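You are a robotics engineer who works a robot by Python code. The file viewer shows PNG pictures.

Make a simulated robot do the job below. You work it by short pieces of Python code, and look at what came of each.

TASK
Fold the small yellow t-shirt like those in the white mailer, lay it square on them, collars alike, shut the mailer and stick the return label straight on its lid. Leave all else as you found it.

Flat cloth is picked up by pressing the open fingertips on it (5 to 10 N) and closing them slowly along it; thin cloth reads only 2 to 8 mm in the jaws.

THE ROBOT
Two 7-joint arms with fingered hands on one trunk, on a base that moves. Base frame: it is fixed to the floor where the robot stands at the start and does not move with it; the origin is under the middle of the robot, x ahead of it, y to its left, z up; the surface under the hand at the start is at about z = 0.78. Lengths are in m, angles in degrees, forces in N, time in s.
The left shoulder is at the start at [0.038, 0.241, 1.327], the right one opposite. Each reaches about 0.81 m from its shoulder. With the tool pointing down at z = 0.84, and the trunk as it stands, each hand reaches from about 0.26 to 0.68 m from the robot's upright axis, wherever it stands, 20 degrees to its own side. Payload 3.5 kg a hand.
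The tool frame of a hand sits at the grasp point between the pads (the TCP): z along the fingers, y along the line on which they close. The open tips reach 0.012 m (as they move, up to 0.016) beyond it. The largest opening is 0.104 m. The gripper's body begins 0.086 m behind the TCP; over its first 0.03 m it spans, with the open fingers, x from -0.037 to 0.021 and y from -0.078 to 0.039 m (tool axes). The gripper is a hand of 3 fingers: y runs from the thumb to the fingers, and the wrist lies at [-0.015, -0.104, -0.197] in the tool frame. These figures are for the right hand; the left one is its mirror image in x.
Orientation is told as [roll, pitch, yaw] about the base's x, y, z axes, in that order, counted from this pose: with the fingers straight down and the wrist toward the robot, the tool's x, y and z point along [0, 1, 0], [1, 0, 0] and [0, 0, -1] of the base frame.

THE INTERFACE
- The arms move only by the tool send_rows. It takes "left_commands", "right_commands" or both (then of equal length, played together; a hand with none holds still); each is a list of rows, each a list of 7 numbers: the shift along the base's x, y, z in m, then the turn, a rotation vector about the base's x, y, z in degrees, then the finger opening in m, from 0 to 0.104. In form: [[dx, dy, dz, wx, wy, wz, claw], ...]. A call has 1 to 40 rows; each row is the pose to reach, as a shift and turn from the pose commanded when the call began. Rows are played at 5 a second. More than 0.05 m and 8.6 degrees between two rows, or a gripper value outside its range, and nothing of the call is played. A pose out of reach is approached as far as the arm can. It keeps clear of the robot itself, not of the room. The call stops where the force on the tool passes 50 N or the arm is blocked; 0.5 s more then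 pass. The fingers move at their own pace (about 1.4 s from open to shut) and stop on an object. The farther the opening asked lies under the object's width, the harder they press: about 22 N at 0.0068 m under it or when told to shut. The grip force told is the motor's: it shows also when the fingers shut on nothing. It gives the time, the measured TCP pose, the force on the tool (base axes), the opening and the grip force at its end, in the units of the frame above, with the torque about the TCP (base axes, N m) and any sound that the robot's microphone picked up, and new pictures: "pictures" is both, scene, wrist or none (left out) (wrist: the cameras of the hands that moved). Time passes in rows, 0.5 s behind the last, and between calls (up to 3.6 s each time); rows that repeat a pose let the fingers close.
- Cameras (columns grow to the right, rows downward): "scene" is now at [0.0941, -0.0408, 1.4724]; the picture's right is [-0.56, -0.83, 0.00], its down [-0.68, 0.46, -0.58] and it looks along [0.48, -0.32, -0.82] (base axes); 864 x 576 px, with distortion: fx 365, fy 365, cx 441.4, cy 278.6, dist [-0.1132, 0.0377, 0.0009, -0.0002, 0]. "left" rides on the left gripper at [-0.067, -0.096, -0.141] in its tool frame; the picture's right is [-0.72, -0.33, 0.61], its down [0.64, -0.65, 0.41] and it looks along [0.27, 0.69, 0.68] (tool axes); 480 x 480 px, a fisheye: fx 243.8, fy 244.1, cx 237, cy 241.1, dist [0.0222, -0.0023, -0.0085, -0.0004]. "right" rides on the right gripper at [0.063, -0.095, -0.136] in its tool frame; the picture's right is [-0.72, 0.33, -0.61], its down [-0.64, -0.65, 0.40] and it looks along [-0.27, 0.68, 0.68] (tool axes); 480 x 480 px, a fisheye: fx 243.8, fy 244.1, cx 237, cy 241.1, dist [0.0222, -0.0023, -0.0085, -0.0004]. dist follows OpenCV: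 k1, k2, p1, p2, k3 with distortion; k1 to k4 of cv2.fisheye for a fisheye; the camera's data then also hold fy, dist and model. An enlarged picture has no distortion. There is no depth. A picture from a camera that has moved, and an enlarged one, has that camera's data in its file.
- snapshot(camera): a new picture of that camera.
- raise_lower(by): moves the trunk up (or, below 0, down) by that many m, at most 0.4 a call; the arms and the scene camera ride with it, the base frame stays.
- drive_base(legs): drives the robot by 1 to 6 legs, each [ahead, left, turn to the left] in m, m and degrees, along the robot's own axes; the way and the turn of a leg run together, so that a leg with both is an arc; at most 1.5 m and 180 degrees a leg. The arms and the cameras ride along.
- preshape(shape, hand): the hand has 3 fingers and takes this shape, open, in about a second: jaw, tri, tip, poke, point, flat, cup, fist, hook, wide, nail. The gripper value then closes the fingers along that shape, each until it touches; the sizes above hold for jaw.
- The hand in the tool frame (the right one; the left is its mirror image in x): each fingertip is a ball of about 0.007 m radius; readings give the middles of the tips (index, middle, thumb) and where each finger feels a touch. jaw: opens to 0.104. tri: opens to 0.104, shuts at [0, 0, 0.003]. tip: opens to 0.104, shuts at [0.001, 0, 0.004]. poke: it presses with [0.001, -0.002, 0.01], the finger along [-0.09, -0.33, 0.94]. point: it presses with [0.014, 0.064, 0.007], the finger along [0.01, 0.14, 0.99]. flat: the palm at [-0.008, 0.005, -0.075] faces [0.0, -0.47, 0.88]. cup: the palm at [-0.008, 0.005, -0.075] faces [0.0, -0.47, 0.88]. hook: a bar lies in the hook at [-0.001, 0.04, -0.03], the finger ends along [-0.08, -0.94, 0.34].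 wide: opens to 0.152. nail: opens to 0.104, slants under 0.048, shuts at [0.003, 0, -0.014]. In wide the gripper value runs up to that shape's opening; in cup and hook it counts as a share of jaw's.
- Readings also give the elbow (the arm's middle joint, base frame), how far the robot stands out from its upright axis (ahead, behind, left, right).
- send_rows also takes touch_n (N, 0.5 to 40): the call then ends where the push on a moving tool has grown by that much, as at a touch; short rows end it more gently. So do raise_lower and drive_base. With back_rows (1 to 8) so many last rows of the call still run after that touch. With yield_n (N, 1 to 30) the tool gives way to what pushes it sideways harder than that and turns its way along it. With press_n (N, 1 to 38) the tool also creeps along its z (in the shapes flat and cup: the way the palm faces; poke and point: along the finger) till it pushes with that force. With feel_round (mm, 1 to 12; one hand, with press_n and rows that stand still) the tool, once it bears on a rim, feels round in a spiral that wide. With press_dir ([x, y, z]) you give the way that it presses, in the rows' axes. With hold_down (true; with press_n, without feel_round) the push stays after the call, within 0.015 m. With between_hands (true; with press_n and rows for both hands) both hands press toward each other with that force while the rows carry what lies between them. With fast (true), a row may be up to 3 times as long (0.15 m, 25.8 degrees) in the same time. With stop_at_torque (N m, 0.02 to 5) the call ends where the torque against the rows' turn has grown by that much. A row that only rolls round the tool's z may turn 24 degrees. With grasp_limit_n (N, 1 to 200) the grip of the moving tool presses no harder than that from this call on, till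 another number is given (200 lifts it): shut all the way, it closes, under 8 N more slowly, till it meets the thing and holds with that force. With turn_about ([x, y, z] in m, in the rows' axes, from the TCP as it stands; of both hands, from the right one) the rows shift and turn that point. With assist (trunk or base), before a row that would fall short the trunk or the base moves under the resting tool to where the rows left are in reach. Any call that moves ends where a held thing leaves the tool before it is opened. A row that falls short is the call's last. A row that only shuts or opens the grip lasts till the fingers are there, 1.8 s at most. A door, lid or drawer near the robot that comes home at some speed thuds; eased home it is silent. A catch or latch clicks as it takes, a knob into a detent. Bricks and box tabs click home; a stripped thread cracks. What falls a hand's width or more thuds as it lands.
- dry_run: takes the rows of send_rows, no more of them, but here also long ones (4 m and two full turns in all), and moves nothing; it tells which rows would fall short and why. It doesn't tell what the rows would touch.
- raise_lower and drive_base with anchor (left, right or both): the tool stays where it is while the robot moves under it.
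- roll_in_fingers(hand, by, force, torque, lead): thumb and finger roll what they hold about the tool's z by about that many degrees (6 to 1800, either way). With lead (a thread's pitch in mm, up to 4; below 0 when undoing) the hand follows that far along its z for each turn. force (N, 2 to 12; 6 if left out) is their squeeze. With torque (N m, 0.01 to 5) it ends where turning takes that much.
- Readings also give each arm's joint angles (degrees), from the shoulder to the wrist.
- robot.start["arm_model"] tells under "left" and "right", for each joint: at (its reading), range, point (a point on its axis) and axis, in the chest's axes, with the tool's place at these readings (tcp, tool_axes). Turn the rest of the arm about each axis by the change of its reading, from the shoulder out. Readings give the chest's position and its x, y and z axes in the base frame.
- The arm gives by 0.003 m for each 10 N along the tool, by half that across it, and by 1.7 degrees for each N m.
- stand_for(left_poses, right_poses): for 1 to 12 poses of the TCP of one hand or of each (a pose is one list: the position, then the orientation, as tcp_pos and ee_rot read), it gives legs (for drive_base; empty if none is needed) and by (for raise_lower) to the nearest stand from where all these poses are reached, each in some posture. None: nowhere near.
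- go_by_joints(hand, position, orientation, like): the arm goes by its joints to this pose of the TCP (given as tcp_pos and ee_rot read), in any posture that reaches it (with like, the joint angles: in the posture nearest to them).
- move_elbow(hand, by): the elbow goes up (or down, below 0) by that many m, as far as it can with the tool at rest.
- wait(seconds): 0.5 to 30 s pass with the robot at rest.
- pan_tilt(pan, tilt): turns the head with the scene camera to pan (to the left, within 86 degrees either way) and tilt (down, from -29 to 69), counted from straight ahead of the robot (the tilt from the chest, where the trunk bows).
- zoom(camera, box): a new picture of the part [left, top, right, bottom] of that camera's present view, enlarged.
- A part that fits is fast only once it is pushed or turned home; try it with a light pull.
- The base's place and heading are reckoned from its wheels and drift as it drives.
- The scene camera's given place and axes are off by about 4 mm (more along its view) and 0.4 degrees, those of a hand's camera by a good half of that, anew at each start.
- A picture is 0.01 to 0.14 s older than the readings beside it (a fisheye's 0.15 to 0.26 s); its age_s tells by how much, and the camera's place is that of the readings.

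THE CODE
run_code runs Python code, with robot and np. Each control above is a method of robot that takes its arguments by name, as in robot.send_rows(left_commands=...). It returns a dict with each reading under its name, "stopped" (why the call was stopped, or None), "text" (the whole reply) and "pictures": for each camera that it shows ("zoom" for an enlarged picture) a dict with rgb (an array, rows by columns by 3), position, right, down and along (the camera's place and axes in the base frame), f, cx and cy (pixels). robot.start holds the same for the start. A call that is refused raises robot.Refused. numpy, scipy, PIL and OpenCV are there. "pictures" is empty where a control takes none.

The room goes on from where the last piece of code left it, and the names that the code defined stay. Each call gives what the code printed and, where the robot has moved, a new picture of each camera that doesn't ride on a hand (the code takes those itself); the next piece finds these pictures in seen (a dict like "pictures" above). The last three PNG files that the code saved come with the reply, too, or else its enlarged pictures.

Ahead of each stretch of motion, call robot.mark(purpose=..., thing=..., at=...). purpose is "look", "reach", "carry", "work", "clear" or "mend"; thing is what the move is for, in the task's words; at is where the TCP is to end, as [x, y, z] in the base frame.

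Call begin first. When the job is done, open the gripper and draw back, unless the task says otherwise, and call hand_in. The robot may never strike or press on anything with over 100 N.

Request:
begin()

```text
The code runs in /workdir/runs/start0.
time_s: 0.0
left_tcp_pos: [0.5632, 0.411, 0.9466]
left_ee_rot: [0.1, -0.1, 0.0]
left_wrist_force: [0.0, 0.0, 0.0]
left_torque: [0.0, 0.0, 0.0]
left_opening: 0.1036
left_finger_force: 0.1
left_shape: jaw
left_fingertips: [[-0.0062, 0.0577, 0.0024], [0.0113, 0.0596, 0.0045], [-0.0001, -0.0597, 0.0016]]
left_joint angles: [30.0, 26.3, 1.8, 75.3, 28.4, -67.7, -8.7]
left_elbow: [0.187, 0.375, 1.1]
right_tcp_pos: [0.3774, -0.4237, 1.0692]
right_ee_rot: [-0.1, 0.0, 0.0]
right_wrist_force: [0.0, 0.0, 0.0]
right_torque: [0.0, 0.0, 0.0]
right_opening: 0.1036
right_finger_force: 0.1
right_shape: jaw
right_fingertips: [[0.006, 0.0579, 0.003], [-0.0114, 0.0584, 0.0029], [-0.0008, -0.0594, 0.0023]]
right_joint angles: [12.9, 107.4, -35.1, 126.5, 55.5, -31.9, 54.6]
right_elbow: [0.048, -0.533, 1.404]
trunk travel left (down, up): [-0.422, 0.332]
robot x, y, heading: [0.0043, -0.0016, 0.1]
stands out: [0.64, 0.24, 0.47, 0.6]
chest position: [0.0182, 0.0, 1.3281]
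chest axes: [[0.9987, 0.0, -0.0507], [0.0, 1.0, 0.0], [0.0507, 0.0, 0.9987]]
head pan, tilt: [-34.0, 54.8]
at 0 s; pictures: scene
```

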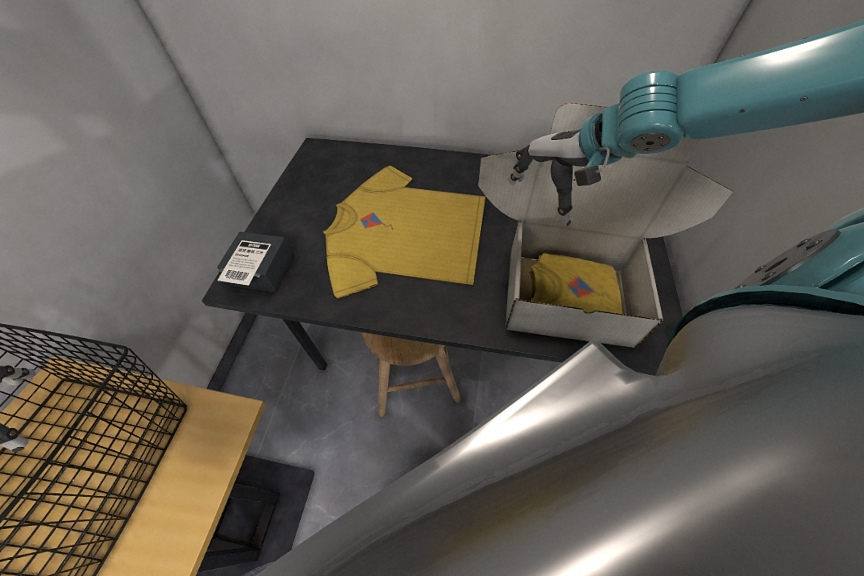

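```python
import json
print(robot.start.keys())
for k,v in robot.start.items():
    if k not in('pictures','text'): print(k, v)
p=robot.start['pictures']['scene']
print({k:v for k,v in p.items() if k!='rgb'})
from PIL import Image
z1=robot.zoom(camera='scene',box=[470,80,760,370])
print(z1['text'])
Image.fromarray(z1['pictures']['zoom']['rgb']).save('z1.png')
z2=robot.zoom(camera='scene',box=[300,130,520,330])
Image.fromarray(z2['pictures']['zoom']['rgb']).save('z2.png')
z3=robot.zoom(camera='scene',box=[190,210,310,320])
Image.fromarray(z3['pictures']['zoom']['rgb']).save('z3.png')
print({k:v for k,v in z3['pictures']['zoom'].items() if k!='rgb'})
```

```text
dict_keys(['stopped', 'text', 'time_s', 'left_tcp_pos', 'left_ee_rot', 'left_wrist_force', 'left_torque', 'left_opening', 'left_finger_force', 'left_shape', 'left_fingertips', 'left_joint angles', 'left_elbow', 'right_tcp_pos', 'right_ee_rot', 'right_wrist_force', 'right_torque', 'right_opening', 'right_finger_force', 'right_shape', 'right_fingertips', 'right_joint angles', 'right_elbow', 'trunk travel left (down, up)', 'robot x, y, heading', 'stands out', 'chest position', 'chest axes', 'head pan, tilt', 'pictures', 'arm_model'])
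stopped None
time_s 0.0
left_tcp_pos [0.5632, 0.411, 0.9466]
left_ee_rot [0.1, -0.1, 0.0]
left_wrist_force [0.0, 0.0, 0.0]
left_torque [0.0, 0.0, 0.0]
left_opening 0.1036
left_finger_force 0.1
left_shape jaw
left_fingertips [[-0.0062, 0.0577, 0.0024], [0.0113, 0.0596, 0.0045], [-0.0001, -0.0597, 0.0016]]
left_joint angles [30.0, 26.3, 1.8, 75.3, 28.4, -67.7, -8.7]
left_elbow [0.187, 0.375, 1.1]
right_tcp_pos [0.3774, -0.4237, 1.0692]
right_ee_rot [-0.1, 0.0, 0.0]
right_wrist_force [0.0, 0.0, 0.0]
right_torque [0.0, 0.0, 0.0]
right_opening 0.1036
right_finger_force 0.1
right_shape jaw
right_fingertips [[0.006, 0.0579, 0.003], [-0.0114, 0.0584, 0.0029], [-0.0008, -0.0594, 0.0023]]
right_joint angles [12.9, 107.4, -35.1, 126.5, 55.5, -31.9, 54.6]
right_elbow [0.048, -0.533, 1.404]
trunk travel left (down, up) [-0.422, 0.332]
robot x, y, heading [0.0043, -0.0016, 0.1]
stands out [0.64, 0.24, 0.47, 0.6]
chest position [0.0182, 0.0, 1.3281]
chest axes [[0.9987, 0.0, -0.0507], [0.0, 1.0, 0.0], [0.0507, 0.0, 0.9987]]
head pan, tilt [-34.0, 54.8]
arm_model {'left': {'at': [30.0, 26.27, 1.82, 75.29, 28.42, -67.73, -8.75], 'range': [[-66.0, 170.0], [-23.0, 147.0], [-147.0, 147.0], [2.0, 144.0], [-164.0, 164.0], [-115.0, 115.0], [-172.0, 172.0]], 'point': [[0.02, 0.1735, 0.0], [0.02, 0.2405, 0.0], [0.0606, 0.2806, -0.0703], [0.1799, 0.3748, -0.2195], [0.2702, 0.3994, -0.2183], [0.449, 0.4259, -0.1619], [0.4843, 0.4259, -0.204]], 'axis': [[0.0, -1.0, 0.0], [0.8661, 0.0, 0.5], [-0.4483, -0.4426, 0.7766], [0.2487, -0.8963, -0.3672], [-0.9443, -0.14, -0.2979], [0.1162, -0.9885, 0.0964], [-0.6428, -0.0008, 0.766]], 'slides': [False, False, False, False, False, False, False], 'tcp': [0.5636, 0.411, -0.3534], 'tool_axes': [[0.0003, 1.0, 0.0014], [0.9986, -0.0004, 0.0524], [0.0524, 0.0014,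 -0.9986]]}, 'right': {'at': [12.91, 107.36, -35.11, 126.51, 55.47, -31.85, 54.64], 'range': [[-66.0, 170.0], [-23.0, 147.0], [-147.0, 147.0], [2.0, 144.0], [-164.0, 164.0], [-115.0, 115.0], [-172.0, 172.0]], 'point': [[0.02, -0.1735, 0.0], [0.02, -0.2405, 0.0], [0.014, -0.3269, 0.0263], [0.0263, -0.5333, 0.0776], [0.1099, -0.52, 0.0376], [0.2574, -0.4386, -0.0487], [0.2927, -0.4386, -0.0909]], 'axis': [[0.0, -1.0, 0.0], [-0.9747, 0.0, -0.2234], [-0.0666, -0.9545, 0.2908], [0.3861, 0.2441, 0.8896], [0.7792, 0.4299, -0.4561], [0.6257, -0.5778, 0.5241], [0.6417, -0.0009, -0.767]], 'slides': [False, False, False, False, False, False, False], 'tcp': [0.3718, -0.4237, -0.2404], 'tool_axes': [[-0.0003, 1.0, -0.0014], [0.9987, 0.0004, 0.0509], [0.0509, -0.0014, -0.9987]]}}
{'position': array([ 0.0941, -0.0408,  1.4724]), 'right': array([-0.5589, -0.8293,  0.    ]), 'down': array([-0.6774,  0.4565, -0.5768]), 'along': array([ 0.4784, -0.3224, -0.8169]), 'f': 365.0, 'cx': 441.4, 'cy': 278.6, 'fy': 365.0, 'dist': array([-0.1132,  0.0377,  0.0009, -0.0002,  0.    ]), 'model': 'radial', 'age_s': 0.027}
1.83 times; it has an f, cx and cy of its own
{'position': array([ 0.0941, -0.0408,  1.4724]), 'right': array([-0.5589, -0.8293,  0.    ]), 'down': array([-0.6774,  0.4565, -0.5768]), 'along': array([ 0.4784, -0.3224, -0.8169]), 'f': 1813.8, 'cx': 1422.0, 'cy': 360.5, 'age_s': 0.027}
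at 0 s; pictures: z1.png, z2.png, z3.png
```

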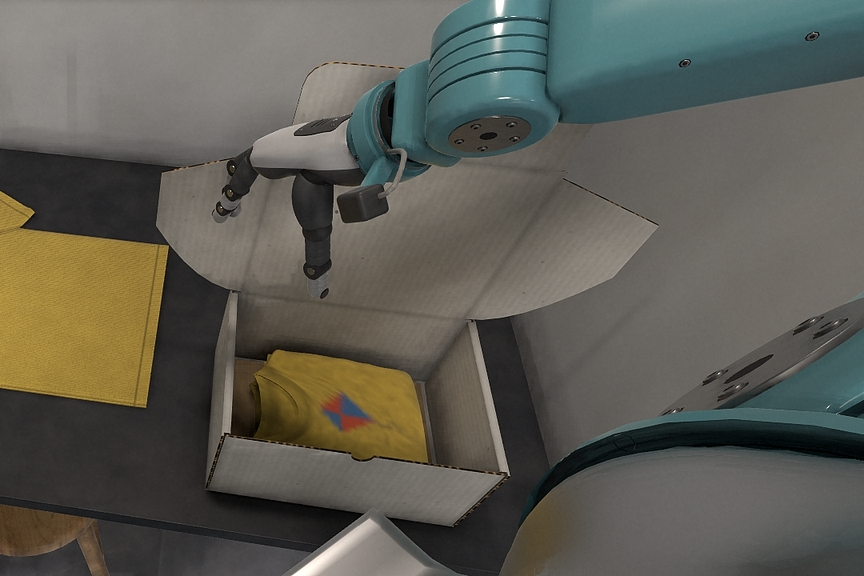

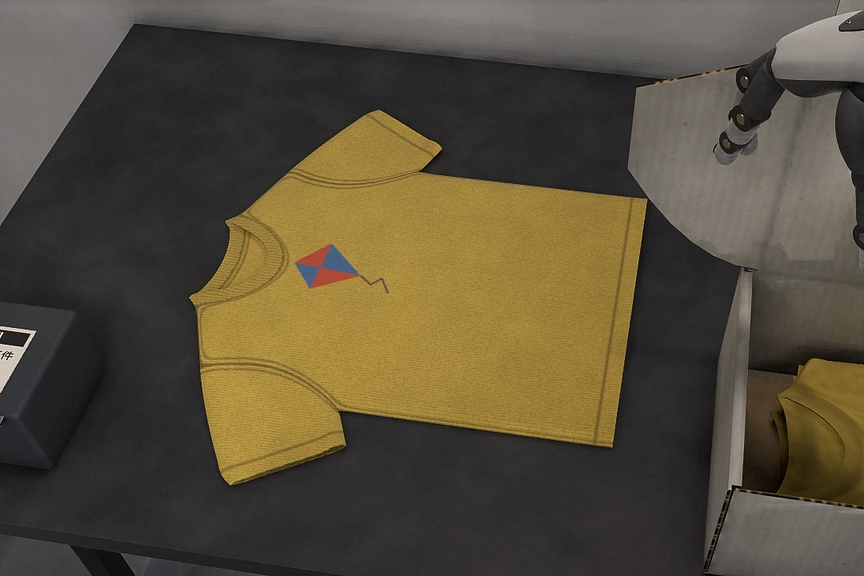

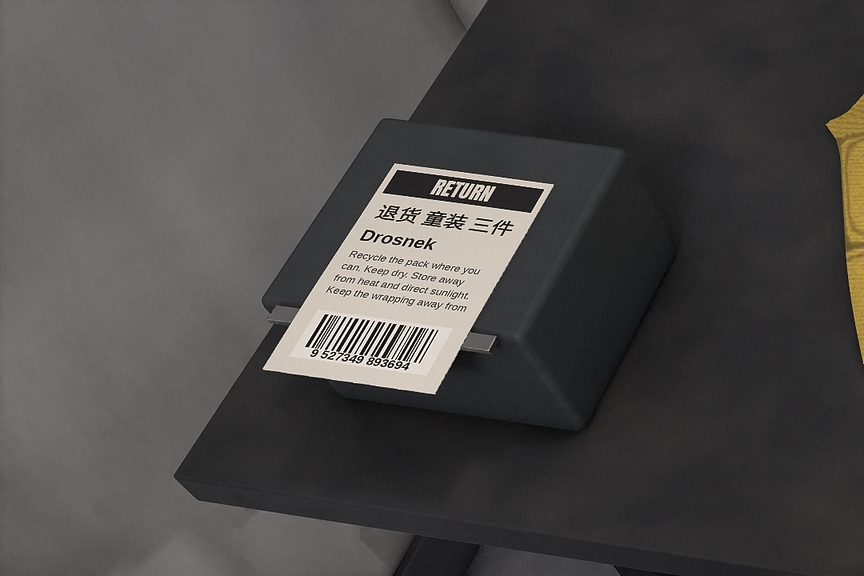

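```python
import cv2
from scipy.spatial.transform import Rotation as Rot
def ray(p,u,v):
    m=p.get('model',None)
    fy=p.get('fy',p['f'])
    K=np.array([[p['f'],0,p['cx']],[0,fy,p['cy']],[0,0,1.]])
    pt=np.array([[[u,v]]],float)
    if 'dist' in p and p['dist'] is not None and m=='radial':
        x,y=cv2.undistortPointsIter(pt,K,np.array(p['dist']),None,None,(3,100,1e-9))[0,0]
    elif 'dist' in p and m is not None:
        xd=(u-p['cx'])/p['f'];yd=(v-p['cy'])/fy
        td=np.hypot(xd,yd);k=p['dist'];t=td
        for i in range(30):
            t=td/(1+k[0]*t**2+k[1]*t**4+k[2]*t**6+k[3]*t**8)
        s=np.sin(t)/max(td,1e-9)
        d=xd*s*np.array(p['right'])+yd*s*np.array(p['down'])+np.cos(t)*np.array(p['along'])
        return d/np.linalg.norm(d)
    else:
        x=(u-p['cx'])/p['f'];y=(v-p['cy'])/fy
    d=x*np.array(p['right'])+y*np.array(p['down'])+np.array(p['along'])
    return d/np.linalg.norm(d)
def onz(p,u,v,z):
    d=ray(p,u,v);o=np.array(p['position'])
    return o+d*(z-o[2])/d[2]
def proj(p,P):
    P=np.atleast_2d(np.array(P,float))-np.array(p['position'])
    c=np.stack([P@np.array(p['right']),P@np.array(p['down']),P@np.array(p['along'])],1)
    m=p.get('model',None);fy=p.get('fy',p['f'])
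    if m=='radial':
        k1,k2,p1,p2,k3=p['dist']
        x=c[:,0]/c[:,2];y=c[:,1]/c[:,2];r2=x*x+y*y
        s=1+k1*r2+k2*r2**2+k3*r2**3
        xd=x*s+2*p1*x*y+p2*(r2+2*x*x);yd=y*s+p1*(r2+2*y*y)+2*p2*x*y
    elif m is not None:
        k=p['dist'];r=np.hypot(c[:,0],c[:,1]);t=np.arctan2(r,c[:,2])
        td=t*(1+k[0]*t**2+k[1]*t**4+k[2]*t**6+k[3]*t**8)
        xd=td*c[:,0]/np.maximum(r,1e-9);yd=td*c[:,1]/np.maximum(r,1e-9)
    else:
        xd=c[:,0]/c[:,2];yd=c[:,1]/c[:,2]
    return np.stack([xd*p['f']+p['cx'],yd*fy+p['cy']],1)
def tri(obs):
    A=np.zeros((3,3));b=np.zeros(3)
    for p,u,v in obs:
        d=ray(p,u,v);M=np.eye(3)-np.outer(d,d);A+=M;b+=M@np.array(p['position'])
    X=np.linalg.solve(A,b)
    res=[np.linalg.norm(np.cross(ray(p,u,v),X-np.array(p['position']))) for p,u,v in obs]
    return X,np.round(res,4)
def save(p,name): Image.fromarray(p['rgb']).save(name)
np.set_printoptions(precision=4,suppress=True)
S0=robot.start['pictures']['scene']
Z1=z1['pictures']['zoom'];Z2=z2['pictures']['zoom'];Z3=z3['pictures']['zoom']
R0=robot.snapshot(camera='right')['pictures']['right'];L0=robot.snapshot(camera='left')['pictures']['left']
save(R0,'r0.png');save(L0,'l0.png')
print({k:v for k,v in R0.items() if k!='rgb'})
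for n,(u,v) in dict(fl=(204,301),bl=(306,138),f2=(560,363),b2=(480,153),r=(663,238)).items(): print(n,onz(S0,u,v,0.78))
for n,(u,v) in dict(hemN=(612,447),hemF=(647,199),pitN=(341,410),pitF=(421,172),slN1=(231,485),slN2=(346,445),slF1=(378,110),slF2=(442,148),colN=(190,298),colF=(227,221),shN=(201,368),shF=(291,171)).items(): print(n,onz(Z2,u,v,0.78))
```

```text
{'position': array([ 0.283 , -0.36  ,  1.2044]), 'right': array([ 0.3255, -0.7175,  0.6159]), 'down': array([-0.6526, -0.6418, -0.4029]), 'along': array([ 0.6843, -0.2708, -0.677 ]), 'f': 243.8, 'cx': 237.0, 'cy': 241.1, 'fy': 244.1, 'dist': array([ 0.0222, -0.0023, -0.0085, -0.0004]), 'model': 'fisheye', 'age_s': 0.174}
fl [0.7555 0.179  0.78  ]
bl [ 1.2284 -0.2607  0.78  ]
f2 [ 0.1917 -0.3965  0.78  ]
b2 [ 0.8313 -0.6834  0.78  ]
r [ 0.2819 -0.8724  0.78  ]
hemN [ 0.4449 -0.3646  0.78  ]
hemF [ 0.6637 -0.5716  0.78  ]
pitN [ 0.6029 -0.1977  0.78  ]
pitF [ 0.8231 -0.4064  0.78  ]
slN1 [ 0.586  -0.0893  0.78  ]
slN2 [ 0.5689 -0.1842  0.78  ]
slF1 [ 0.9338 -0.4187  0.78  ]
slF2 [ 0.8428 -0.4433  0.78  ]
colN [ 0.7931 -0.1433  0.78  ]
colF [ 0.8673 -0.2137  0.78  ]
shN [ 0.7111 -0.1182  0.78  ]
shF [ 0.898  -0.2979  0.78  ]
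at 0 s; pictures: r0.png, l0.png
```

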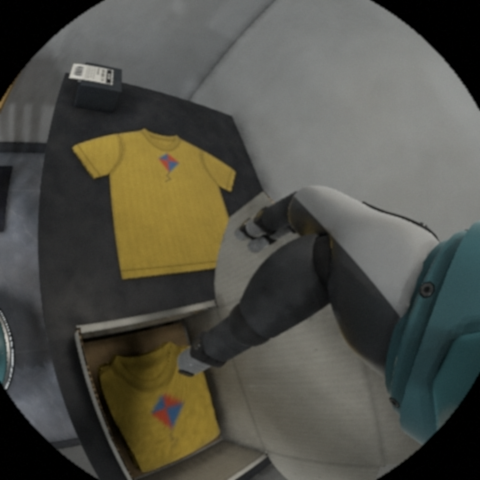

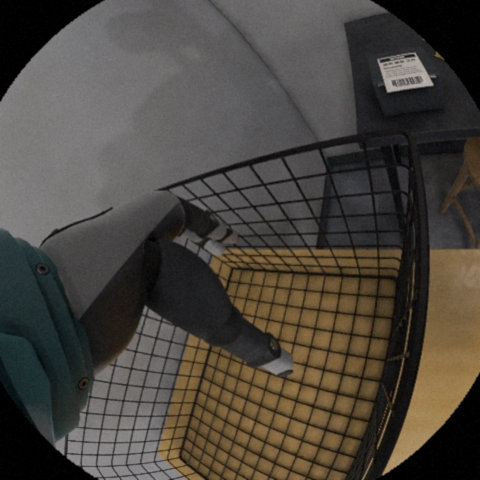

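```python
def zoom(cam,box,name=None):
    z=robot.zoom(camera=cam,box=[int(b) for b in box])['pictures']['zoom']
    if name: save(z,name)
    return z
RZ1=zoom('right',[60,290,270,480],'a.png')
RZ2=zoom('right',[60,100,260,300],'b.png')
Z4=zoom('scene',[520,235,640,330],'c.png')
print(RZ1['rgb'].shape)
```

```text
(480, 480, 3)
at 0 s; pictures: a.png, b.png, c.png
```

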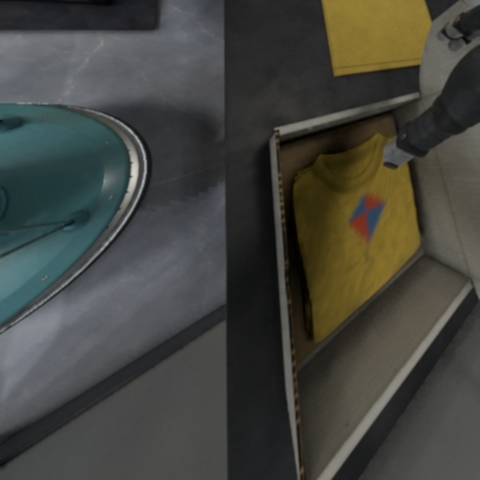

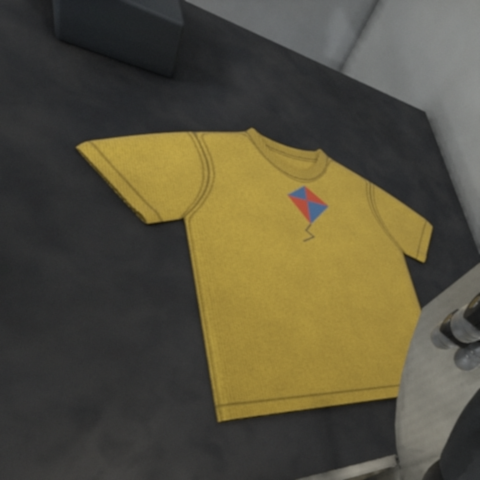

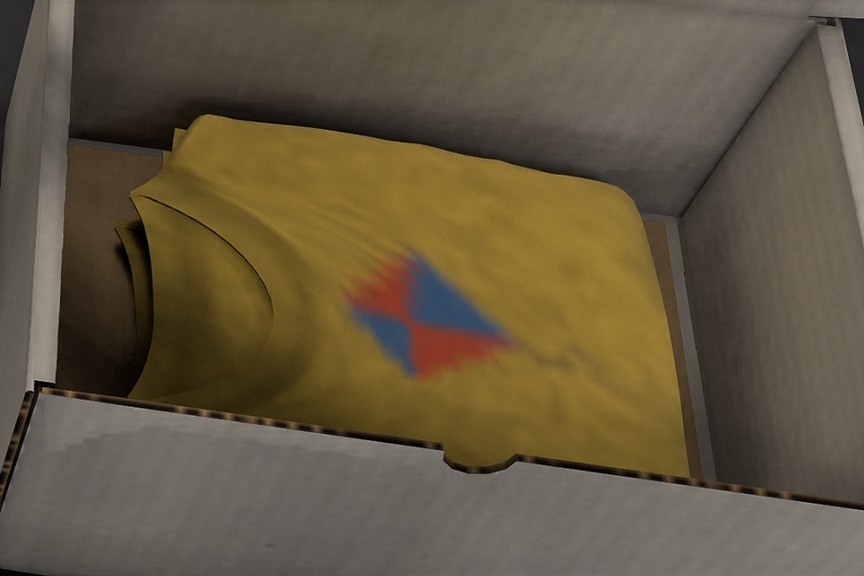

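```python
for n,a,b in [('hemN',(612,447),(218,421)),('slN1',(231,485),(76,147)),('slN2',(346,445),(147,224)),('slF1',(378,110),(433,225)),('slF2',(442,148),(425,263)),('colN',(190,298),(251,128)),('colF',(227,221),(322,150)),('kite',(360,275),(311,225))]:
    print(n,tri([(Z2,*a),(RZ2,*b)]))
print('box FL top',tri([(Z1,224,434),(RZ1,275,130)]))
print('box BL top',tri([(Z1,233,292),(RZ1,419,95)]))
print('box BR top',tri([(Z1,473,321),(RZ1,474,284)]))
print('kite top',tri([(Z4,345,295),(RZ1,366,195)]))
print('kite bot',tri([(Z4,515,345),(RZ1,369,243)]))
print('kite mid',tri([(Z4,410,318),(RZ1,367,212)]))
print('collar far',tri([(Z4,131,195),(RZ1,377,134)]))
LZ=zoom('left',[340,20,480,160],'a.png')
Z5=zoom('scene',[0,290,290,576],'b.png')
```

```text
hemN (array([ 0.447 , -0.3656,  0.7776]), array([0.0008, 0.0008]))
slN1 (array([ 0.5874, -0.0894,  0.779 ]), array([0.0006, 0.0006]))
slN2 (array([ 0.5691, -0.1842,  0.7798]), array([0.0001, 0.0001]))
slF1 (array([ 0.9328, -0.4187,  0.7841]), array([0.0027, 0.0027]))
slF2 (array([ 0.848 , -0.4462,  0.7774]), array([0.0017, 0.0017]))
colN (array([ 0.795 , -0.1436,  0.7789]), array([0.0006, 0.0006]))
colF (array([ 0.8738, -0.2154,  0.7767]), array([0.0019, 0.0019]))
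kite (array([ 0.7346, -0.2874,  0.7771]), array([0.0003, 0.0003]))
box FL top (array([ 0.3146, -0.3548,  0.8995]), array([0.0005, 0.0005]))
box BL top (array([ 0.4605, -0.4962,  0.8963]), array([0.0007, 0.0007]))
box BR top (array([ 0.2733, -0.7006,  0.8937]), array([0.0018, 0.0018]))
kite top (array([ 0.3089, -0.5184,  0.8229]), array([0.0011, 0.0011]))
kite bot (array([ 0.262 , -0.5616,  0.8121]), array([0.0004, 0.0004]))
kite mid (array([ 0.2915, -0.5366,  0.8142]), array([0.0003, 0.0003]))
collar far (array([ 0.3919, -0.4894,  0.8142]), array([0.0002, 0.0002]))
at 0 s; pictures: a.png, b.png
```

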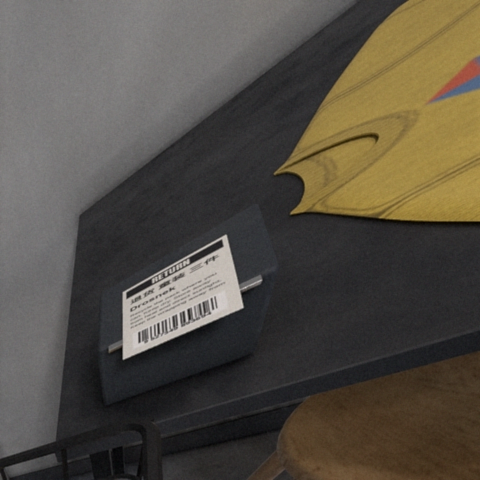

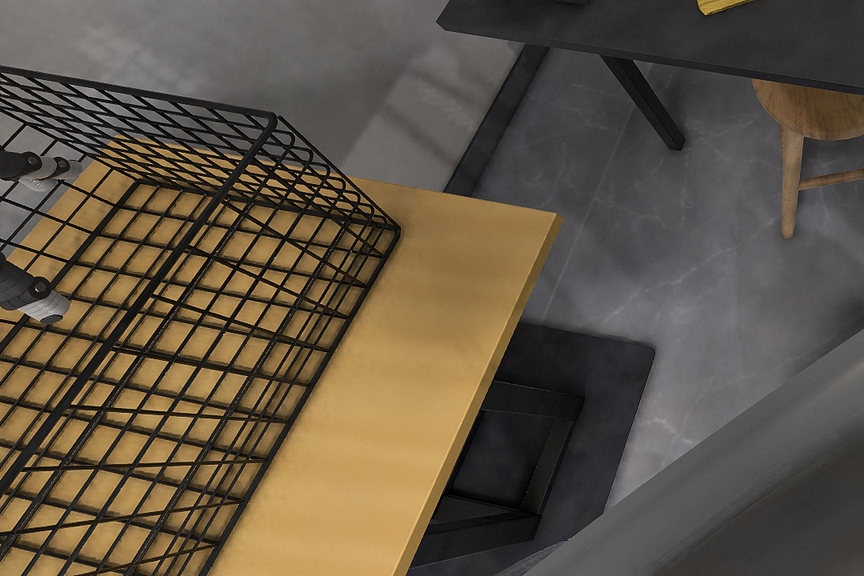

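```python
print('basket rim',tri([(Z5,272,115),(L0,410,138)]))
print('basket bot',tri([(Z5,398,228),(L0,400,277)]))
print('basket bot2',tri([(Z5,137,181),(L0,231,266)]))
for n,a,b in [('lab TL',(395,164),(123,293)),('lab TR',(553,184),(227,235)),('lab BL',(263,370),(123,359)),('lab BR',(436,394),(243,305)),('bar R',(496,343),(261,282)),('bar L',(269,317),(108,349))]:
    print(n,tri([(Z3,*a),(LZ,*b)]))
A=onz(Z3,175,477,0.778);B=onz(Z1,300,533,0.778);print(A,B)
C=onz(Z2,135,24,0.778);print(C)
e=(B-A);e/=np.linalg.norm(e);print(e,np.degrees(np.arctan2(e[1],e[0])))
print('side table corner',onz(Z5,557,213,0.62),onz(Z5,557,213,0.7))
print('stool legs',onz(S0,381,416,0),onz(S0,459,402,0),'table leg',onz(S0,323,370,0), 'plate',onz(S0,314,470,0.0),onz(S0,290,550,0.0))
```

```text
basket rim (array([0.5586, 0.2531, 0.9655]), array([0.0024, 0.0024]))
basket bot (array([0.5561, 0.2903, 0.7355]), array([0.0019, 0.0019]))
basket bot2 (array([0.7593, 0.5085, 0.753 ]), array([0.0045, 0.0045]))
lab TL (array([0.802 , 0.0389, 0.8585]), array([0.0009, 0.0009]))
lab TR (array([ 0.7506, -0.0161,  0.8583]), array([0.0007, 0.0007]))
lab BL (array([0.7193, 0.1168, 0.8584]), array([0.0016, 0.0016]))
lab BR (array([0.6687, 0.061 , 0.8581]), array([0.0024, 0.0024]))
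bar R (array([0.6816, 0.0328, 0.8539]), array([0.0002, 0.0002]))
bar L (array([0.7463, 0.1078, 0.8586]), array([0.0018, 0.0018]))
[0.7602 0.1845 0.778 ] [ 0.2143 -0.4066  0.778 ]
[ 1.2313 -0.2629  0.778 ]
[-0.6784 -0.7347  0.    ] -132.72206425506283
side table corner [0.5352 0.1753 0.62  ] [0.4938 0.155  0.7   ]
stool legs [ 0.5381 -0.0518  0.    ] [ 0.4124 -0.3408  0.    ] table leg [ 0.8432  0.0628 -0.    ] plate [0.4996 0.2565 0.    ] [0.3107 0.4313 0.    ]
at 0 s; pictures: none, as the robot has not moved
```

```python
TH=np.radians(-42.7)
RT=np.array([[np.cos(TH),-np.sin(TH),0],[np.sin(TH),np.cos(TH),0],[0,0,1]])
def T2B(P): return np.array(P,float)@RT.T
def B2T(P): return np.array(P,float)@RT
ZT=0.778
def topview(p,z,xr,yr,res=0.001,name=None,grid=0.05):
    xs=np.arange(xr[1],xr[0],-res);ys=np.arange(yr[1],yr[0],-res)
    X,Y=np.meshgrid(xs,ys,indexing='ij')
    P=T2B(np.stack([X.ravel(),Y.ravel(),np.full(X.size,z)],1))
    uv=proj(p,P).reshape(X.shape+(2,)).astype(np.float32)
    im=cv2.remap(np.ascontiguousarray(p['rgb']),uv[...,0],uv[...,1],cv2.INTER_CUBIC)
    raw=im.copy()
    if grid:
        ov=im.copy()
        for x in np.arange(np.ceil(xr[0]/grid)*grid,xr[1],grid):
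            r=int(round((xr[1]-x)/res));cv2.line(ov,(0,r),(im.shape[1],r),(0,255,255),1)
        for y in np.arange(np.ceil(yr[0]/grid)*grid,yr[1],grid):
            c=int(round((yr[1]-y)/res));cv2.line(ov,(c,0),(c,im.shape[0]),(0,255,255),1)
        im=cv2.addWeighted(ov,0.25,im,0.75,0)
        for x in np.arange(np.ceil(xr[0]/grid)*grid,xr[1],grid):
            r=int(round((xr[1]-x)/res));cv2.putText(im,'%.2f'%x,(2,r-2),0,0.38,(255,255,255),1)
        for y in np.arange(np.ceil(yr[0]/grid)*grid,yr[1],grid):
            c=int(round((yr[1]-y)/res));cv2.putText(im,'%.2f'%y,(c+2,12),0,0.38,(255,255,255),1)
    if name: Image.fromarray(im).save(name)
    return raw
topview(S0,ZT,(0.1,1.2),(-0.6,0.8),0.00125,'a.png',0.1)
topview(Z2,ZT,(0.42,1.1),(-0.1,0.6),0.0008,'b.png')
for n,(u,v) in dict(hemN=(612,447),hemF=(647,199),pitN=(341,410),pitF=(421,172),slN1=(231,485),slN2=(346,445),slF1=(378,110),slF2=(442,148),colN=(190,298),colF=(227,221),shN=(201,368),shF=(291,171),kiteT=(295,262),kiteB=(360,275)).items(): print(n,B2T(onz(Z2,u,v,0.779)))
print('box',[B2T(onz(Z1,u,v,0.897)) for u,v in [(224,434),(233,292),(473,321),(509,475)]])
print('box bottom',[B2T(onz(Z1,u,v,0.778)) for u,v in [(206,489),(455,526)]])
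print('pile',[B2T(onz(RZ1,u,v,0.812)) for u,v in [(294,178),(315,342),(421,248),(408,140),(321,154),(377,134),(366,195),(369,243)]])
print('label',B2T([[0.802 , 0.0389, 0.8585],[ 0.7506, -0.0161,  0.8583],[0.7193, 0.1168, 0.8584],[0.6687, 0.061 , 0.8581],[0.6816, 0.0328, 0.8539]]))
print('basket rim',B2T([0.5586, 0.2531, 0.9655]),'side table',B2T(onz(Z5,557,213,0.735)),B2T(onz(Z5,403,574,0.735)))
print('stool legs',B2T(onz(S0,381,416,0)),B2T(onz(S0,459,402,0)),'table leg',B2T(onz(S0,323,370,0)), 'plate',B2T(onz(S0,314,470,0.0)),B2T(onz(S0,290,550,0.0)))
print('hands',B2T(robot.start['left_tcp_pos']),B2T(robot.start['right_tcp_pos']))
```

```text
hemN [0.5749 0.0338 0.779 ]
hemF [0.8765 0.03   0.779 ]
pitN [0.5779 0.2639 0.779 ]
pitF [0.8816 0.2598 0.779 ]
slN1 [0.4918 0.3322 0.779 ]
slN2 [0.5436 0.2508 0.779 ]
slF1 [0.9715 0.326  0.779 ]
slF2 [0.9212 0.2461 0.779 ]
colN [0.6808 0.4331 0.779 ]
colF [0.7833 0.4317 0.779 ]
shN [0.6035 0.3959 0.779 ]
shF [0.8631 0.3906 0.779 ]
kiteT [0.7397 0.3508 0.779 ]
kiteB [0.7326 0.2861 0.779 ]
box [array([ 0.4733, -0.0482,  0.897 ]), array([ 0.6749, -0.0518,  0.897 ]), array([ 0.6705, -0.3257,  0.897 ]), array([ 0.4681, -0.3249,  0.897 ])]
box bottom [array([ 0.4723, -0.0472,  0.778 ]), array([ 0.4682, -0.3257,  0.778 ])]
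pile [array([ 0.4933, -0.1095,  0.812 ]), array([ 0.4961, -0.2866,  0.812 ]), array([ 0.6525, -0.2913,  0.812 ]), array([ 0.6794, -0.126 ,  0.812 ]), array([ 0.5291, -0.0924,  0.812 ]), array([ 0.6208, -0.0942,  0.812 ]), array([ 0.5821, -0.1754,  0.812 ]), array([ 0.5735, -0.2356,  0.812 ])]
label [[0.563  0.5725 0.8585]
 [0.5625 0.4972 0.8583]
 [0.4494 0.5736 0.8584]
 [0.4501 0.4983 0.8581]
 [0.4787 0.4863 0.8539]]
basket rim [0.2389 0.5648 0.9655] side table [0.2504 0.43   0.735 ] [-0.0451  0.4264  0.735 ]
stool legs [0.4307 0.3268 0.    ] [0.5342 0.0292 0.    ] table leg [ 0.5771  0.618  -0.    ] plate [0.1932 0.5273 0.    ] [-0.0642  0.5277  0.    ]
hands [0.1352 0.684  0.9466] [ 0.5647 -0.0554  1.0692]
at 0 s; pictures: a.png, b.png
```

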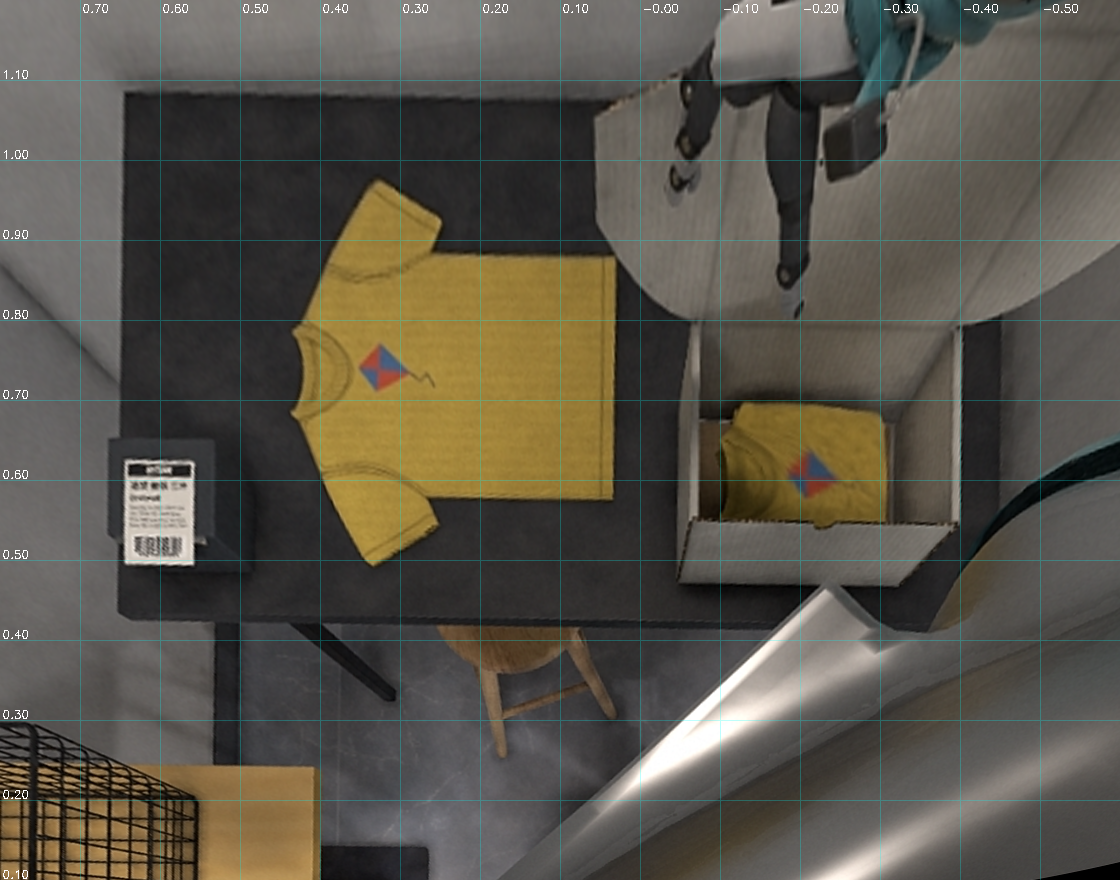

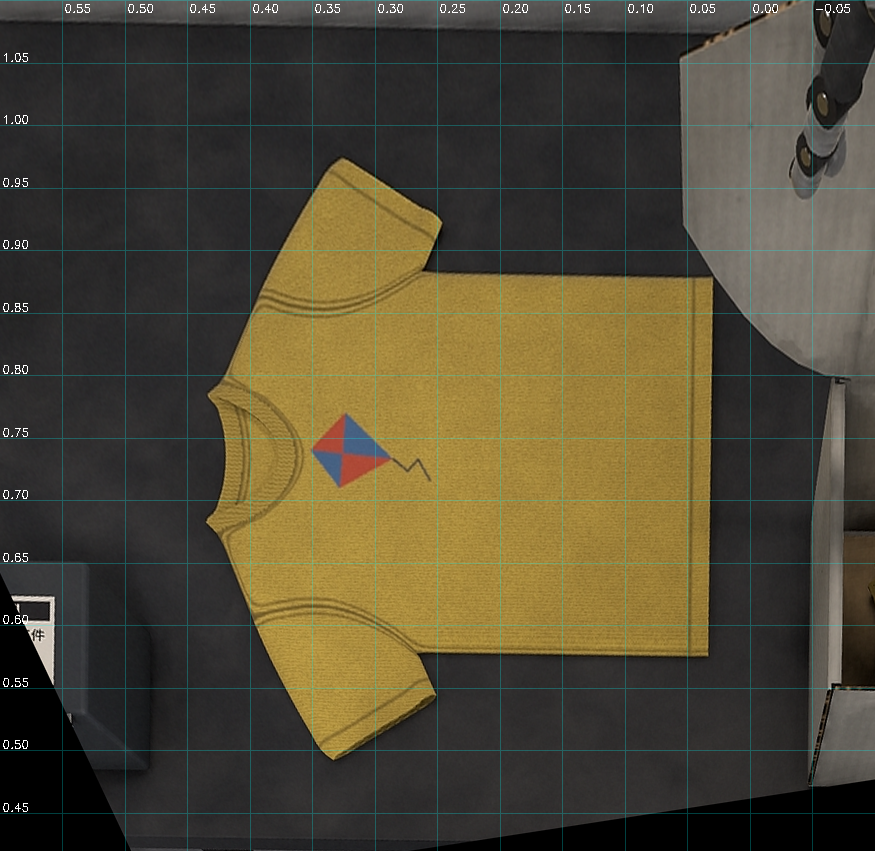

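```python
print('right wall foot',[B2T(onz(RZ1,u,v,0)) for u,v in [(3,440),(110,372),(222,306)]])
print('left wall foot',[B2T(onz(Z5,u,v,0)) for u,v in [(548,50),(472,192)]])
pts=[(150,175),(143,140),(125,118),(95,107),(40,101),(135,215),(100,255),(50,297),(3,332)]
for zb in (0.05,0.1,0.15,0.2,0.25,0.3):
    print(zb,[ (round(float(np.hypot(*(onz(RZ1,u,v,zb)[:2]-[0.004,-0.002]))),3)) for u,v in pts])
print([onz(RZ1,u,v,0.15) for u,v in pts])
RZ3=zoom('right',[170,150,400,380],'a.png')
Z6=zoom('scene',[465,90,625,240],'b.png')
Z7=zoom('scene',[600,110,760,260],'c.png')
```

```text
right wall foot [array([ 0.0418, -0.4482,  0.    ]), array([ 0.1661, -0.4475,  0.    ]), array([ 0.3619, -0.4594,  0.    ])]
left wall foot [array([0.7766, 1.023 , 0.    ]), array([ 0.418 ,  1.0285, -0.    ])]
0.05 [0.215, 0.221, 0.242, 0.254, 0.271, 0.221, 0.225, 0.234, 0.248]
0.1 [0.225, 0.228, 0.242, 0.249, 0.259, 0.23, 0.23, 0.234, 0.244]
0.15 [0.235, 0.235, 0.244, 0.245, 0.247, 0.239, 0.236, 0.235, 0.241]
0.2 [0.245, 0.242, 0.247, 0.243, 0.238, 0.248, 0.243, 0.238, 0.24]
0.25 [0.256, 0.25, 0.251, 0.243, 0.231, 0.258, 0.25, 0.242, 0.24]
0.3 [0.266, 0.259, 0.255, 0.244, 0.226, 0.267, 0.258, 0.247, 0.242]
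[array([ 0.1657, -0.1728,  0.15  ]), array([ 0.2227, -0.0872,  0.15  ]), array([ 0.2478, -0.0102,  0.15  ]), array([0.2419, 0.0568, 0.15  ]), array([0.2089, 0.1366, 0.15  ]), array([ 0.0905, -0.2246,  0.15  ]), array([ 0.016 , -0.2377,  0.15  ]), array([-0.0534, -0.2303,  0.15  ]), array([-0.1025, -0.2183,  0.15  ])]
at 0 s; pictures: a.png, b.png, c.png
```

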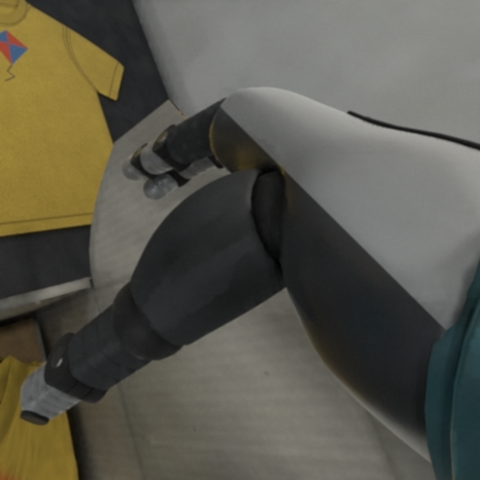

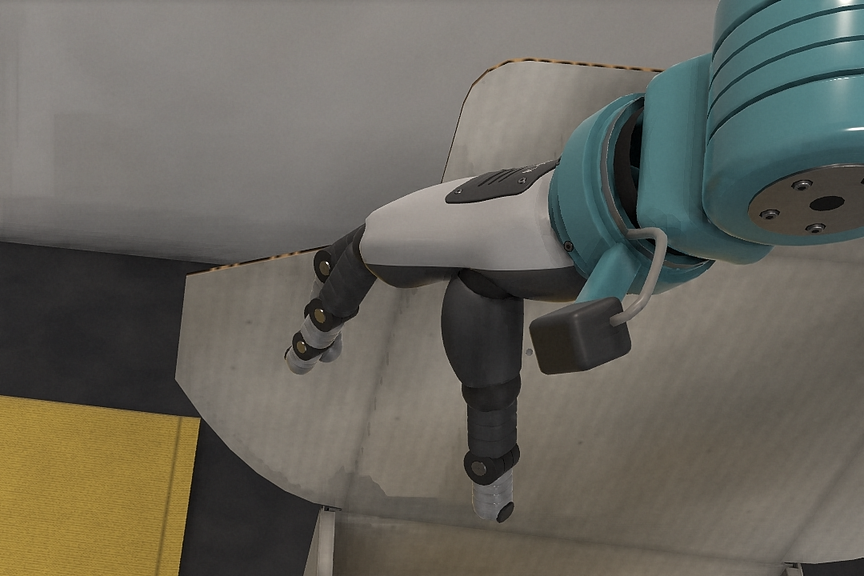

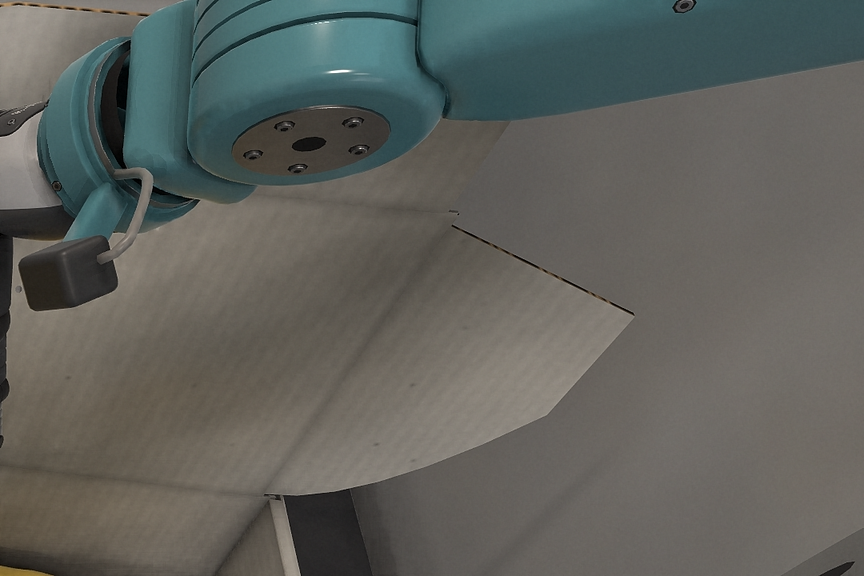

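```python
def onplaneT(p,u,v,axis,val):
    d=B2T(ray(p,u,v));o=B2T(p['position'])
    return o+d*(val-o[axis])/d[axis]
print('hinge R',onplaneT(Z7,268,494,2,0.897),'hinge L',onplaneT(Z6,325,508,2,0.897))
for y in(-0.31,-0.315,-0.32): print('crease R',onplaneT(Z7,452,226,1,y))
print('left dust tip',[B2T(tri([(Z6,187,274),(RZ3,168,100)])[0]),tri([(Z6,187,274),(RZ3,168,100)])[1]],B2T(tri([(Z6,176,379),(RZ3,116,143)])[0]),tri([(Z6,176,379),(RZ3,116,143)])[1])
for y in(-0.055,-0.06,-0.065): print('front flap L',onplaneT(Z6,462,108,1,y),onplaneT(Z6,443,180,1,y))
print('stool seat',[onplaneT(Z5,u,v,2,0.45) for u,v in [(753,82),(790,125),(850,137)]])
print('table edge',[onplaneT(S0,u,v,2,0.778) for u,v in [(203,300),(300,318),(450,344),(555,362)]])
print(onplaneT(Z3,175,477,2,0.778),onplaneT(Z3,790,568,2,0.778),onplaneT(Z1,5,497,2,0.778),onplaneT(Z1,300,543,2,0.778))
for nm in('left','right'):
    print(nm,B2T(robot.start[nm+'_elbow']))
```

```text
hinge R [ 0.6728 -0.3195  0.897 ] hinge L [ 0.6759 -0.051   0.897 ]
crease R [ 0.6583 -0.31    1.098 ]
crease R [ 0.6665 -0.315   1.0925]
crease R [ 0.6746 -0.32    1.0871]
left dust tip [array([0.6731, 0.047 , 1.0543]), array([0.0004, 0.0004])] [0.6756 0.0471 0.9856] [0.0012 0.0012]
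front flap L [ 0.6077 -0.055   1.19  ] [ 0.6059 -0.055   1.16  ]
front flap L [ 0.6364 -0.06    1.1741] [ 0.6346 -0.06    1.1424]
front flap L [ 0.6652 -0.065   1.1582] [ 0.6632 -0.065   1.1249]
stool seat [array([0.5633, 0.3536, 0.45  ]), array([0.4982, 0.2736, 0.45  ]), array([0.493 , 0.1741, 0.45  ])]
table edge [array([0.437 , 0.6496, 0.778 ]), array([0.4296, 0.3996, 0.778 ]), array([0.4202, 0.0654, 0.778 ]), array([ 0.4114, -0.1517,  0.778 ])]
[0.4336 0.6511 0.778 ] [0.4311 0.3624 0.778 ] [0.4268 0.1814 0.778 ] [ 0.4212 -0.1532  0.778 ]
left [-0.1169  0.4024  1.1   ]
right [ 0.3967 -0.3592  1.404 ]
at 0 s; pictures: none, as the robot has not moved
```

```python
R00=np.array([[0,1,0],[1,0,0],[0,0,-1.]]).T
def rpy2R(e): return Rot.from_euler('xyz',e,degrees=True).as_matrix()@R00
def R2rpy(R): return Rot.from_matrix(R@R00.T).as_euler('xyz',degrees=True)
def Rx(a): return Rot.from_euler('x',a,degrees=True).as_matrix()
def Ry(a): return Rot.from_euler('y',a,degrees=True).as_matrix()
def Rz(a): return Rot.from_euler('z',a,degrees=True).as_matrix()
def setTH(deg):
    global TH,RT
    TH=np.radians(deg);RT=Rz(deg)
setTH(-43.4)
# tool orientation in table axes: lean>0 points the fingers forward (along the hand's own heading)
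def ori(yaw=0,lean=0,roll=0): return Rz(yaw)@Ry(-lean)@Rx(roll)@R00
def poseB(P,R): return list(T2B(P))+list(R2rpy(RT@R))
ST=dict(robot.start)
def upd(r):
    for k,v in r.items():
        if k not in('pictures','text'): ST[k]=v
    return r
def cur(h): return B2T(ST[h+'_tcp_pos']),RT.T@rpy2R(ST[h+'_ee_rot'])
def show():
    for h in('left','right'):
        P,R=cur(h)
        print(h,'P',P,'rpy',np.round(R2rpy(R),1),'open',ST[h+'_opening'],'grip',ST[h+'_finger_force'],'F',np.round(B2T(ST[h+'_wrist_force']),1),'elbow',np.round(B2T(ST[h+'_elbow']),3),'q',ST[h+'_joint angles'])
    b=ST['robot x, y, heading'];print('t',ST['time_s'],'base',B2T([b[0],b[1],0])[:2],round(b[2]-np.degrees(TH),1),'chest',B2T(ST['chest position']),'stopped',ST['stopped'])
show()
L=[poseB([x,0.38,z],ori(0,l)) for x,z,l in[(0.646,0.79,0),(0.62,0.95,0),(0.46,0.79,20)]]
R=[poseB([x,0.065,z],ori(0,l)) for x,z,l in[(0.646,0.79,0),(0.62,0.95,0),(0.46,0.79,20)]]
print(robot.stand_for(left_poses=L,right_poses=R))
AM=robot.start['arm_model']
def fk(h,q):
    m=AM[h];Rm=np.eye(3);t=np.zeros(3);pts=[]
    for i in range(7):
        a=np.array(m['axis'][i]);p=np.array(m['point'][i])
        pts.append(Rm@p+t)
        Ri=Rot.from_rotvec(a/np.linalg.norm(a)*np.radians(q[i]-m['at'][i])).as_matrix()
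        t=Rm@(p-Ri@p)+t;Rm=Rm@Ri
    return Rm@np.array(m['tcp'])+t,Rm@np.array(m['tool_axes']).T,np.array(pts)
P,R_,pts=fk('right',AM['right']['at']);print(np.linalg.norm(np.diff(pts,axis=0),axis=1),np.linalg.norm(pts[3]-pts[1]),np.linalg.norm(pts[5]-pts[3]))
print((pts-P)@R_)
```

```text
left P [0.1268 0.6856 0.9466] rpy [ 0.1 -0.1 43.4] open 0.1036 grip 0.1 F [0. 0. 0.] elbow [-0.122  0.401  1.1  ] q [30.0, 26.3, 1.8, 75.3, 28.4, -67.7, -8.7]
right P [ 0.5653 -0.0485  1.0692] rpy [-0.1  0.  43.4] open 0.1036 grip 0.1 F [0. 0. 0.] elbow [ 0.401 -0.354  1.404] q [12.9, 107.4, -35.1, 126.5, 55.5, -31.9, 54.6]
t 0.0 base [0.0042 0.0018] 43.5 chest [0.0132 0.0125 1.3281] stopped None
{'stopped': None, 'text': 'legs: [[0.3, 0.075, 0.0], [0.0, 0.0, -30.0]]\nby: -0.1', 'legs': [[0.3, 0.075, 0.0], [0.0, 0.0, -30.0]], 'by': -0.1, 'pictures': {}}
[0.067  0.0905 0.213  0.0936 0.1893 0.055 ] 0.3029740747984883 0.27986959463292904
[[ 0.25   -0.339  -0.2583]
 [ 0.183  -0.339  -0.2583]
 [ 0.0965 -0.3437 -0.2847]
 [-0.1099 -0.3289 -0.335 ]
 [-0.0966 -0.2474 -0.2908]
 [-0.0151 -0.1045 -0.1973]
 [-0.0151 -0.0714 -0.1533]]
at 0 s; pictures: scene
```

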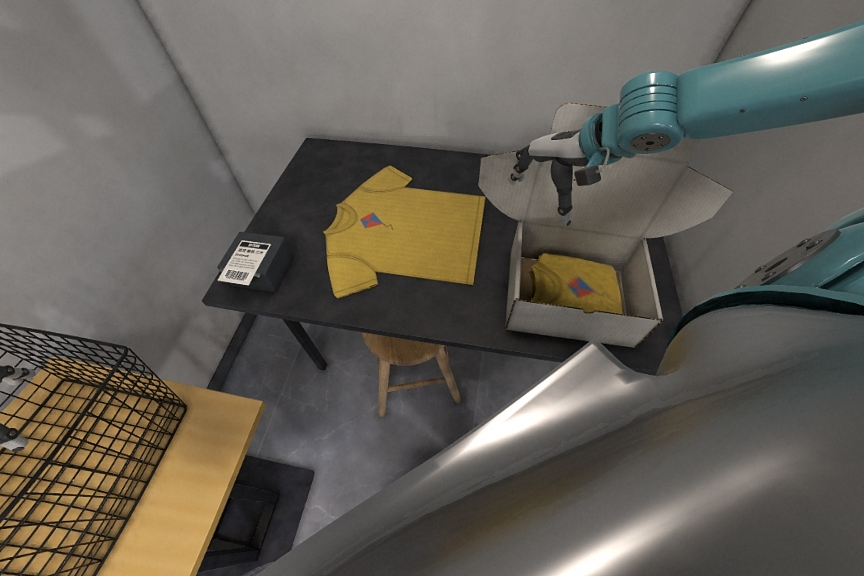

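```python
from scipy.optimize import least_squares
def chestT(x,y,hd,z,pitch=2.9,off=0.014):
    Rc=Rz(hd)@Ry(pitch);return np.array([x,y,z])+Rz(hd)@[off,0,0],Rc
def chest_now(): return B2T(ST['chest position']),RT.T@np.array(ST['chest axes']).T
def fkT(h,q,ch):
    P,R,pts=fk(h,q);return ch[0]+ch[1]@P,ch[1]@R,ch[0]+pts@ch[1].T
def ik(h,P,R,ch,q0=None,elb=None,w=0.02):
    rg=np.array(AM[h]['range'])
    if q0 is None: q0=np.array([30,26,2,75,28,-60,-8.]) if h=='left' else np.array([30,26,2,75,28,-60,-8.])
    q0=np.clip(q0,rg[:,0]+3.1,rg[:,1]-3.1)
    def f(q):
        p,r,pts=fkT(h,q,ch)
        e=[(p-P)*10,Rot.from_matrix(r@R.T).as_rotvec()*2,(q-q0)*0.0001]
        if elb is not None: e.append((pts[3]-elb)*w*10)
        return np.concatenate(e)
    s=least_squares(f,q0,bounds=(rg[:,0]+3,rg[:,1]-3),x_scale=30)
    p,r,pts=fkT(h,s.x,ch)
    return s.x,np.linalg.norm(p-P),np.degrees(Rot.from_matrix(r@R.T).magnitude()),pts
def chk(h,P,R,ch,**k):
    q,e,a,pts=ik(h,np.array(P,float),R,ch,**k)
    print(h,np.round(P,3),'err %.3f %.1f'%(e,a),'q',np.round(q),'elbow',np.round(pts[3],2),'wrist',np.round(pts[5],2))
    return q
ch=chestT(0.12,0.17,0,1.25)
for x,z,l in[(0.646,0.79,0),(0.62,0.95,0),(0.46,0.79,25),(0.46,0.93,0),(0.625,0.79,-20)]:
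    chk('left',[x,0.38,z],ori(0,l),ch);chk('right',[x,0.065,z],ori(0,l),ch)
```

```text
left [0.646 0.38  0.79 ] err 0.000 0.0 q [ 19.   6. -10.  85.   2. -63.  10.] elbow [0.27 0.44 0.97] wrist [0.54 0.4  0.99]
right [0.646 0.065 0.79 ] err 0.000 0.0 q [ 22.  -5. -18.  80. -11. -64.  20.] elbow [ 0.28 -0.04  0.97] wrist [0.54 0.05 0.99]
left [0.62 0.38 0.95] err 0.000 0.0 q [ 26.  11. -12. 111.   8. -95.  15.] elbow [0.3  0.46 0.99] wrist [0.52 0.4  1.15]
right [0.62  0.065 0.95 ] err 0.000 0.0 q [ 29.  -1. -22. 106.  -6. -96.  21.] elbow [ 0.31 -0.05  0.99] wrist [0.52 0.05 1.15]
left [0.46 0.38 0.79] err 0.000 0.0 q [-31.  -7.   2. 118.   7. -22. -14.] elbow [0.01 0.37 0.99] wrist [0.28 0.4  0.92]
right [0.46  0.065 0.79 ] err 0.000 0.0 q [-33. -20.  -9. 113. -23. -17.   1.] elbow [0.01 0.04 1.  ] wrist [0.28 0.05 0.92]
left [0.46 0.38 0.93] err 0.009 1.7 q [  7.  35. -24. 141.  14. -97.  42.] elbow [0.2  0.58 1.  ] wrist [0.37 0.39 1.13]
right [0.46  0.065 0.93 ] err 0.000 0.0 q [   2.    1.  -31.  138.  -18. -103.   22.] elbow [ 0.17 -0.06  0.95] wrist [0.36 0.05 1.13]
left [0.625 0.38  0.79 ] err 0.000 0.0 q [ 31.   7. -14.  73.  10. -82.  11.] elbow [0.32 0.44 1.  ] wrist [0.59 0.4  1.01]
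right [0.625 0.065 0.79 ] err 0.000 0.0 q [ 33.  -4. -20.  67.   1. -81.  20.] elbow [ 0.33 -0.04  1.  ] wrist [0.59 0.05 1.01]
at 0 s; pictures: none, as the robot has not moved
```

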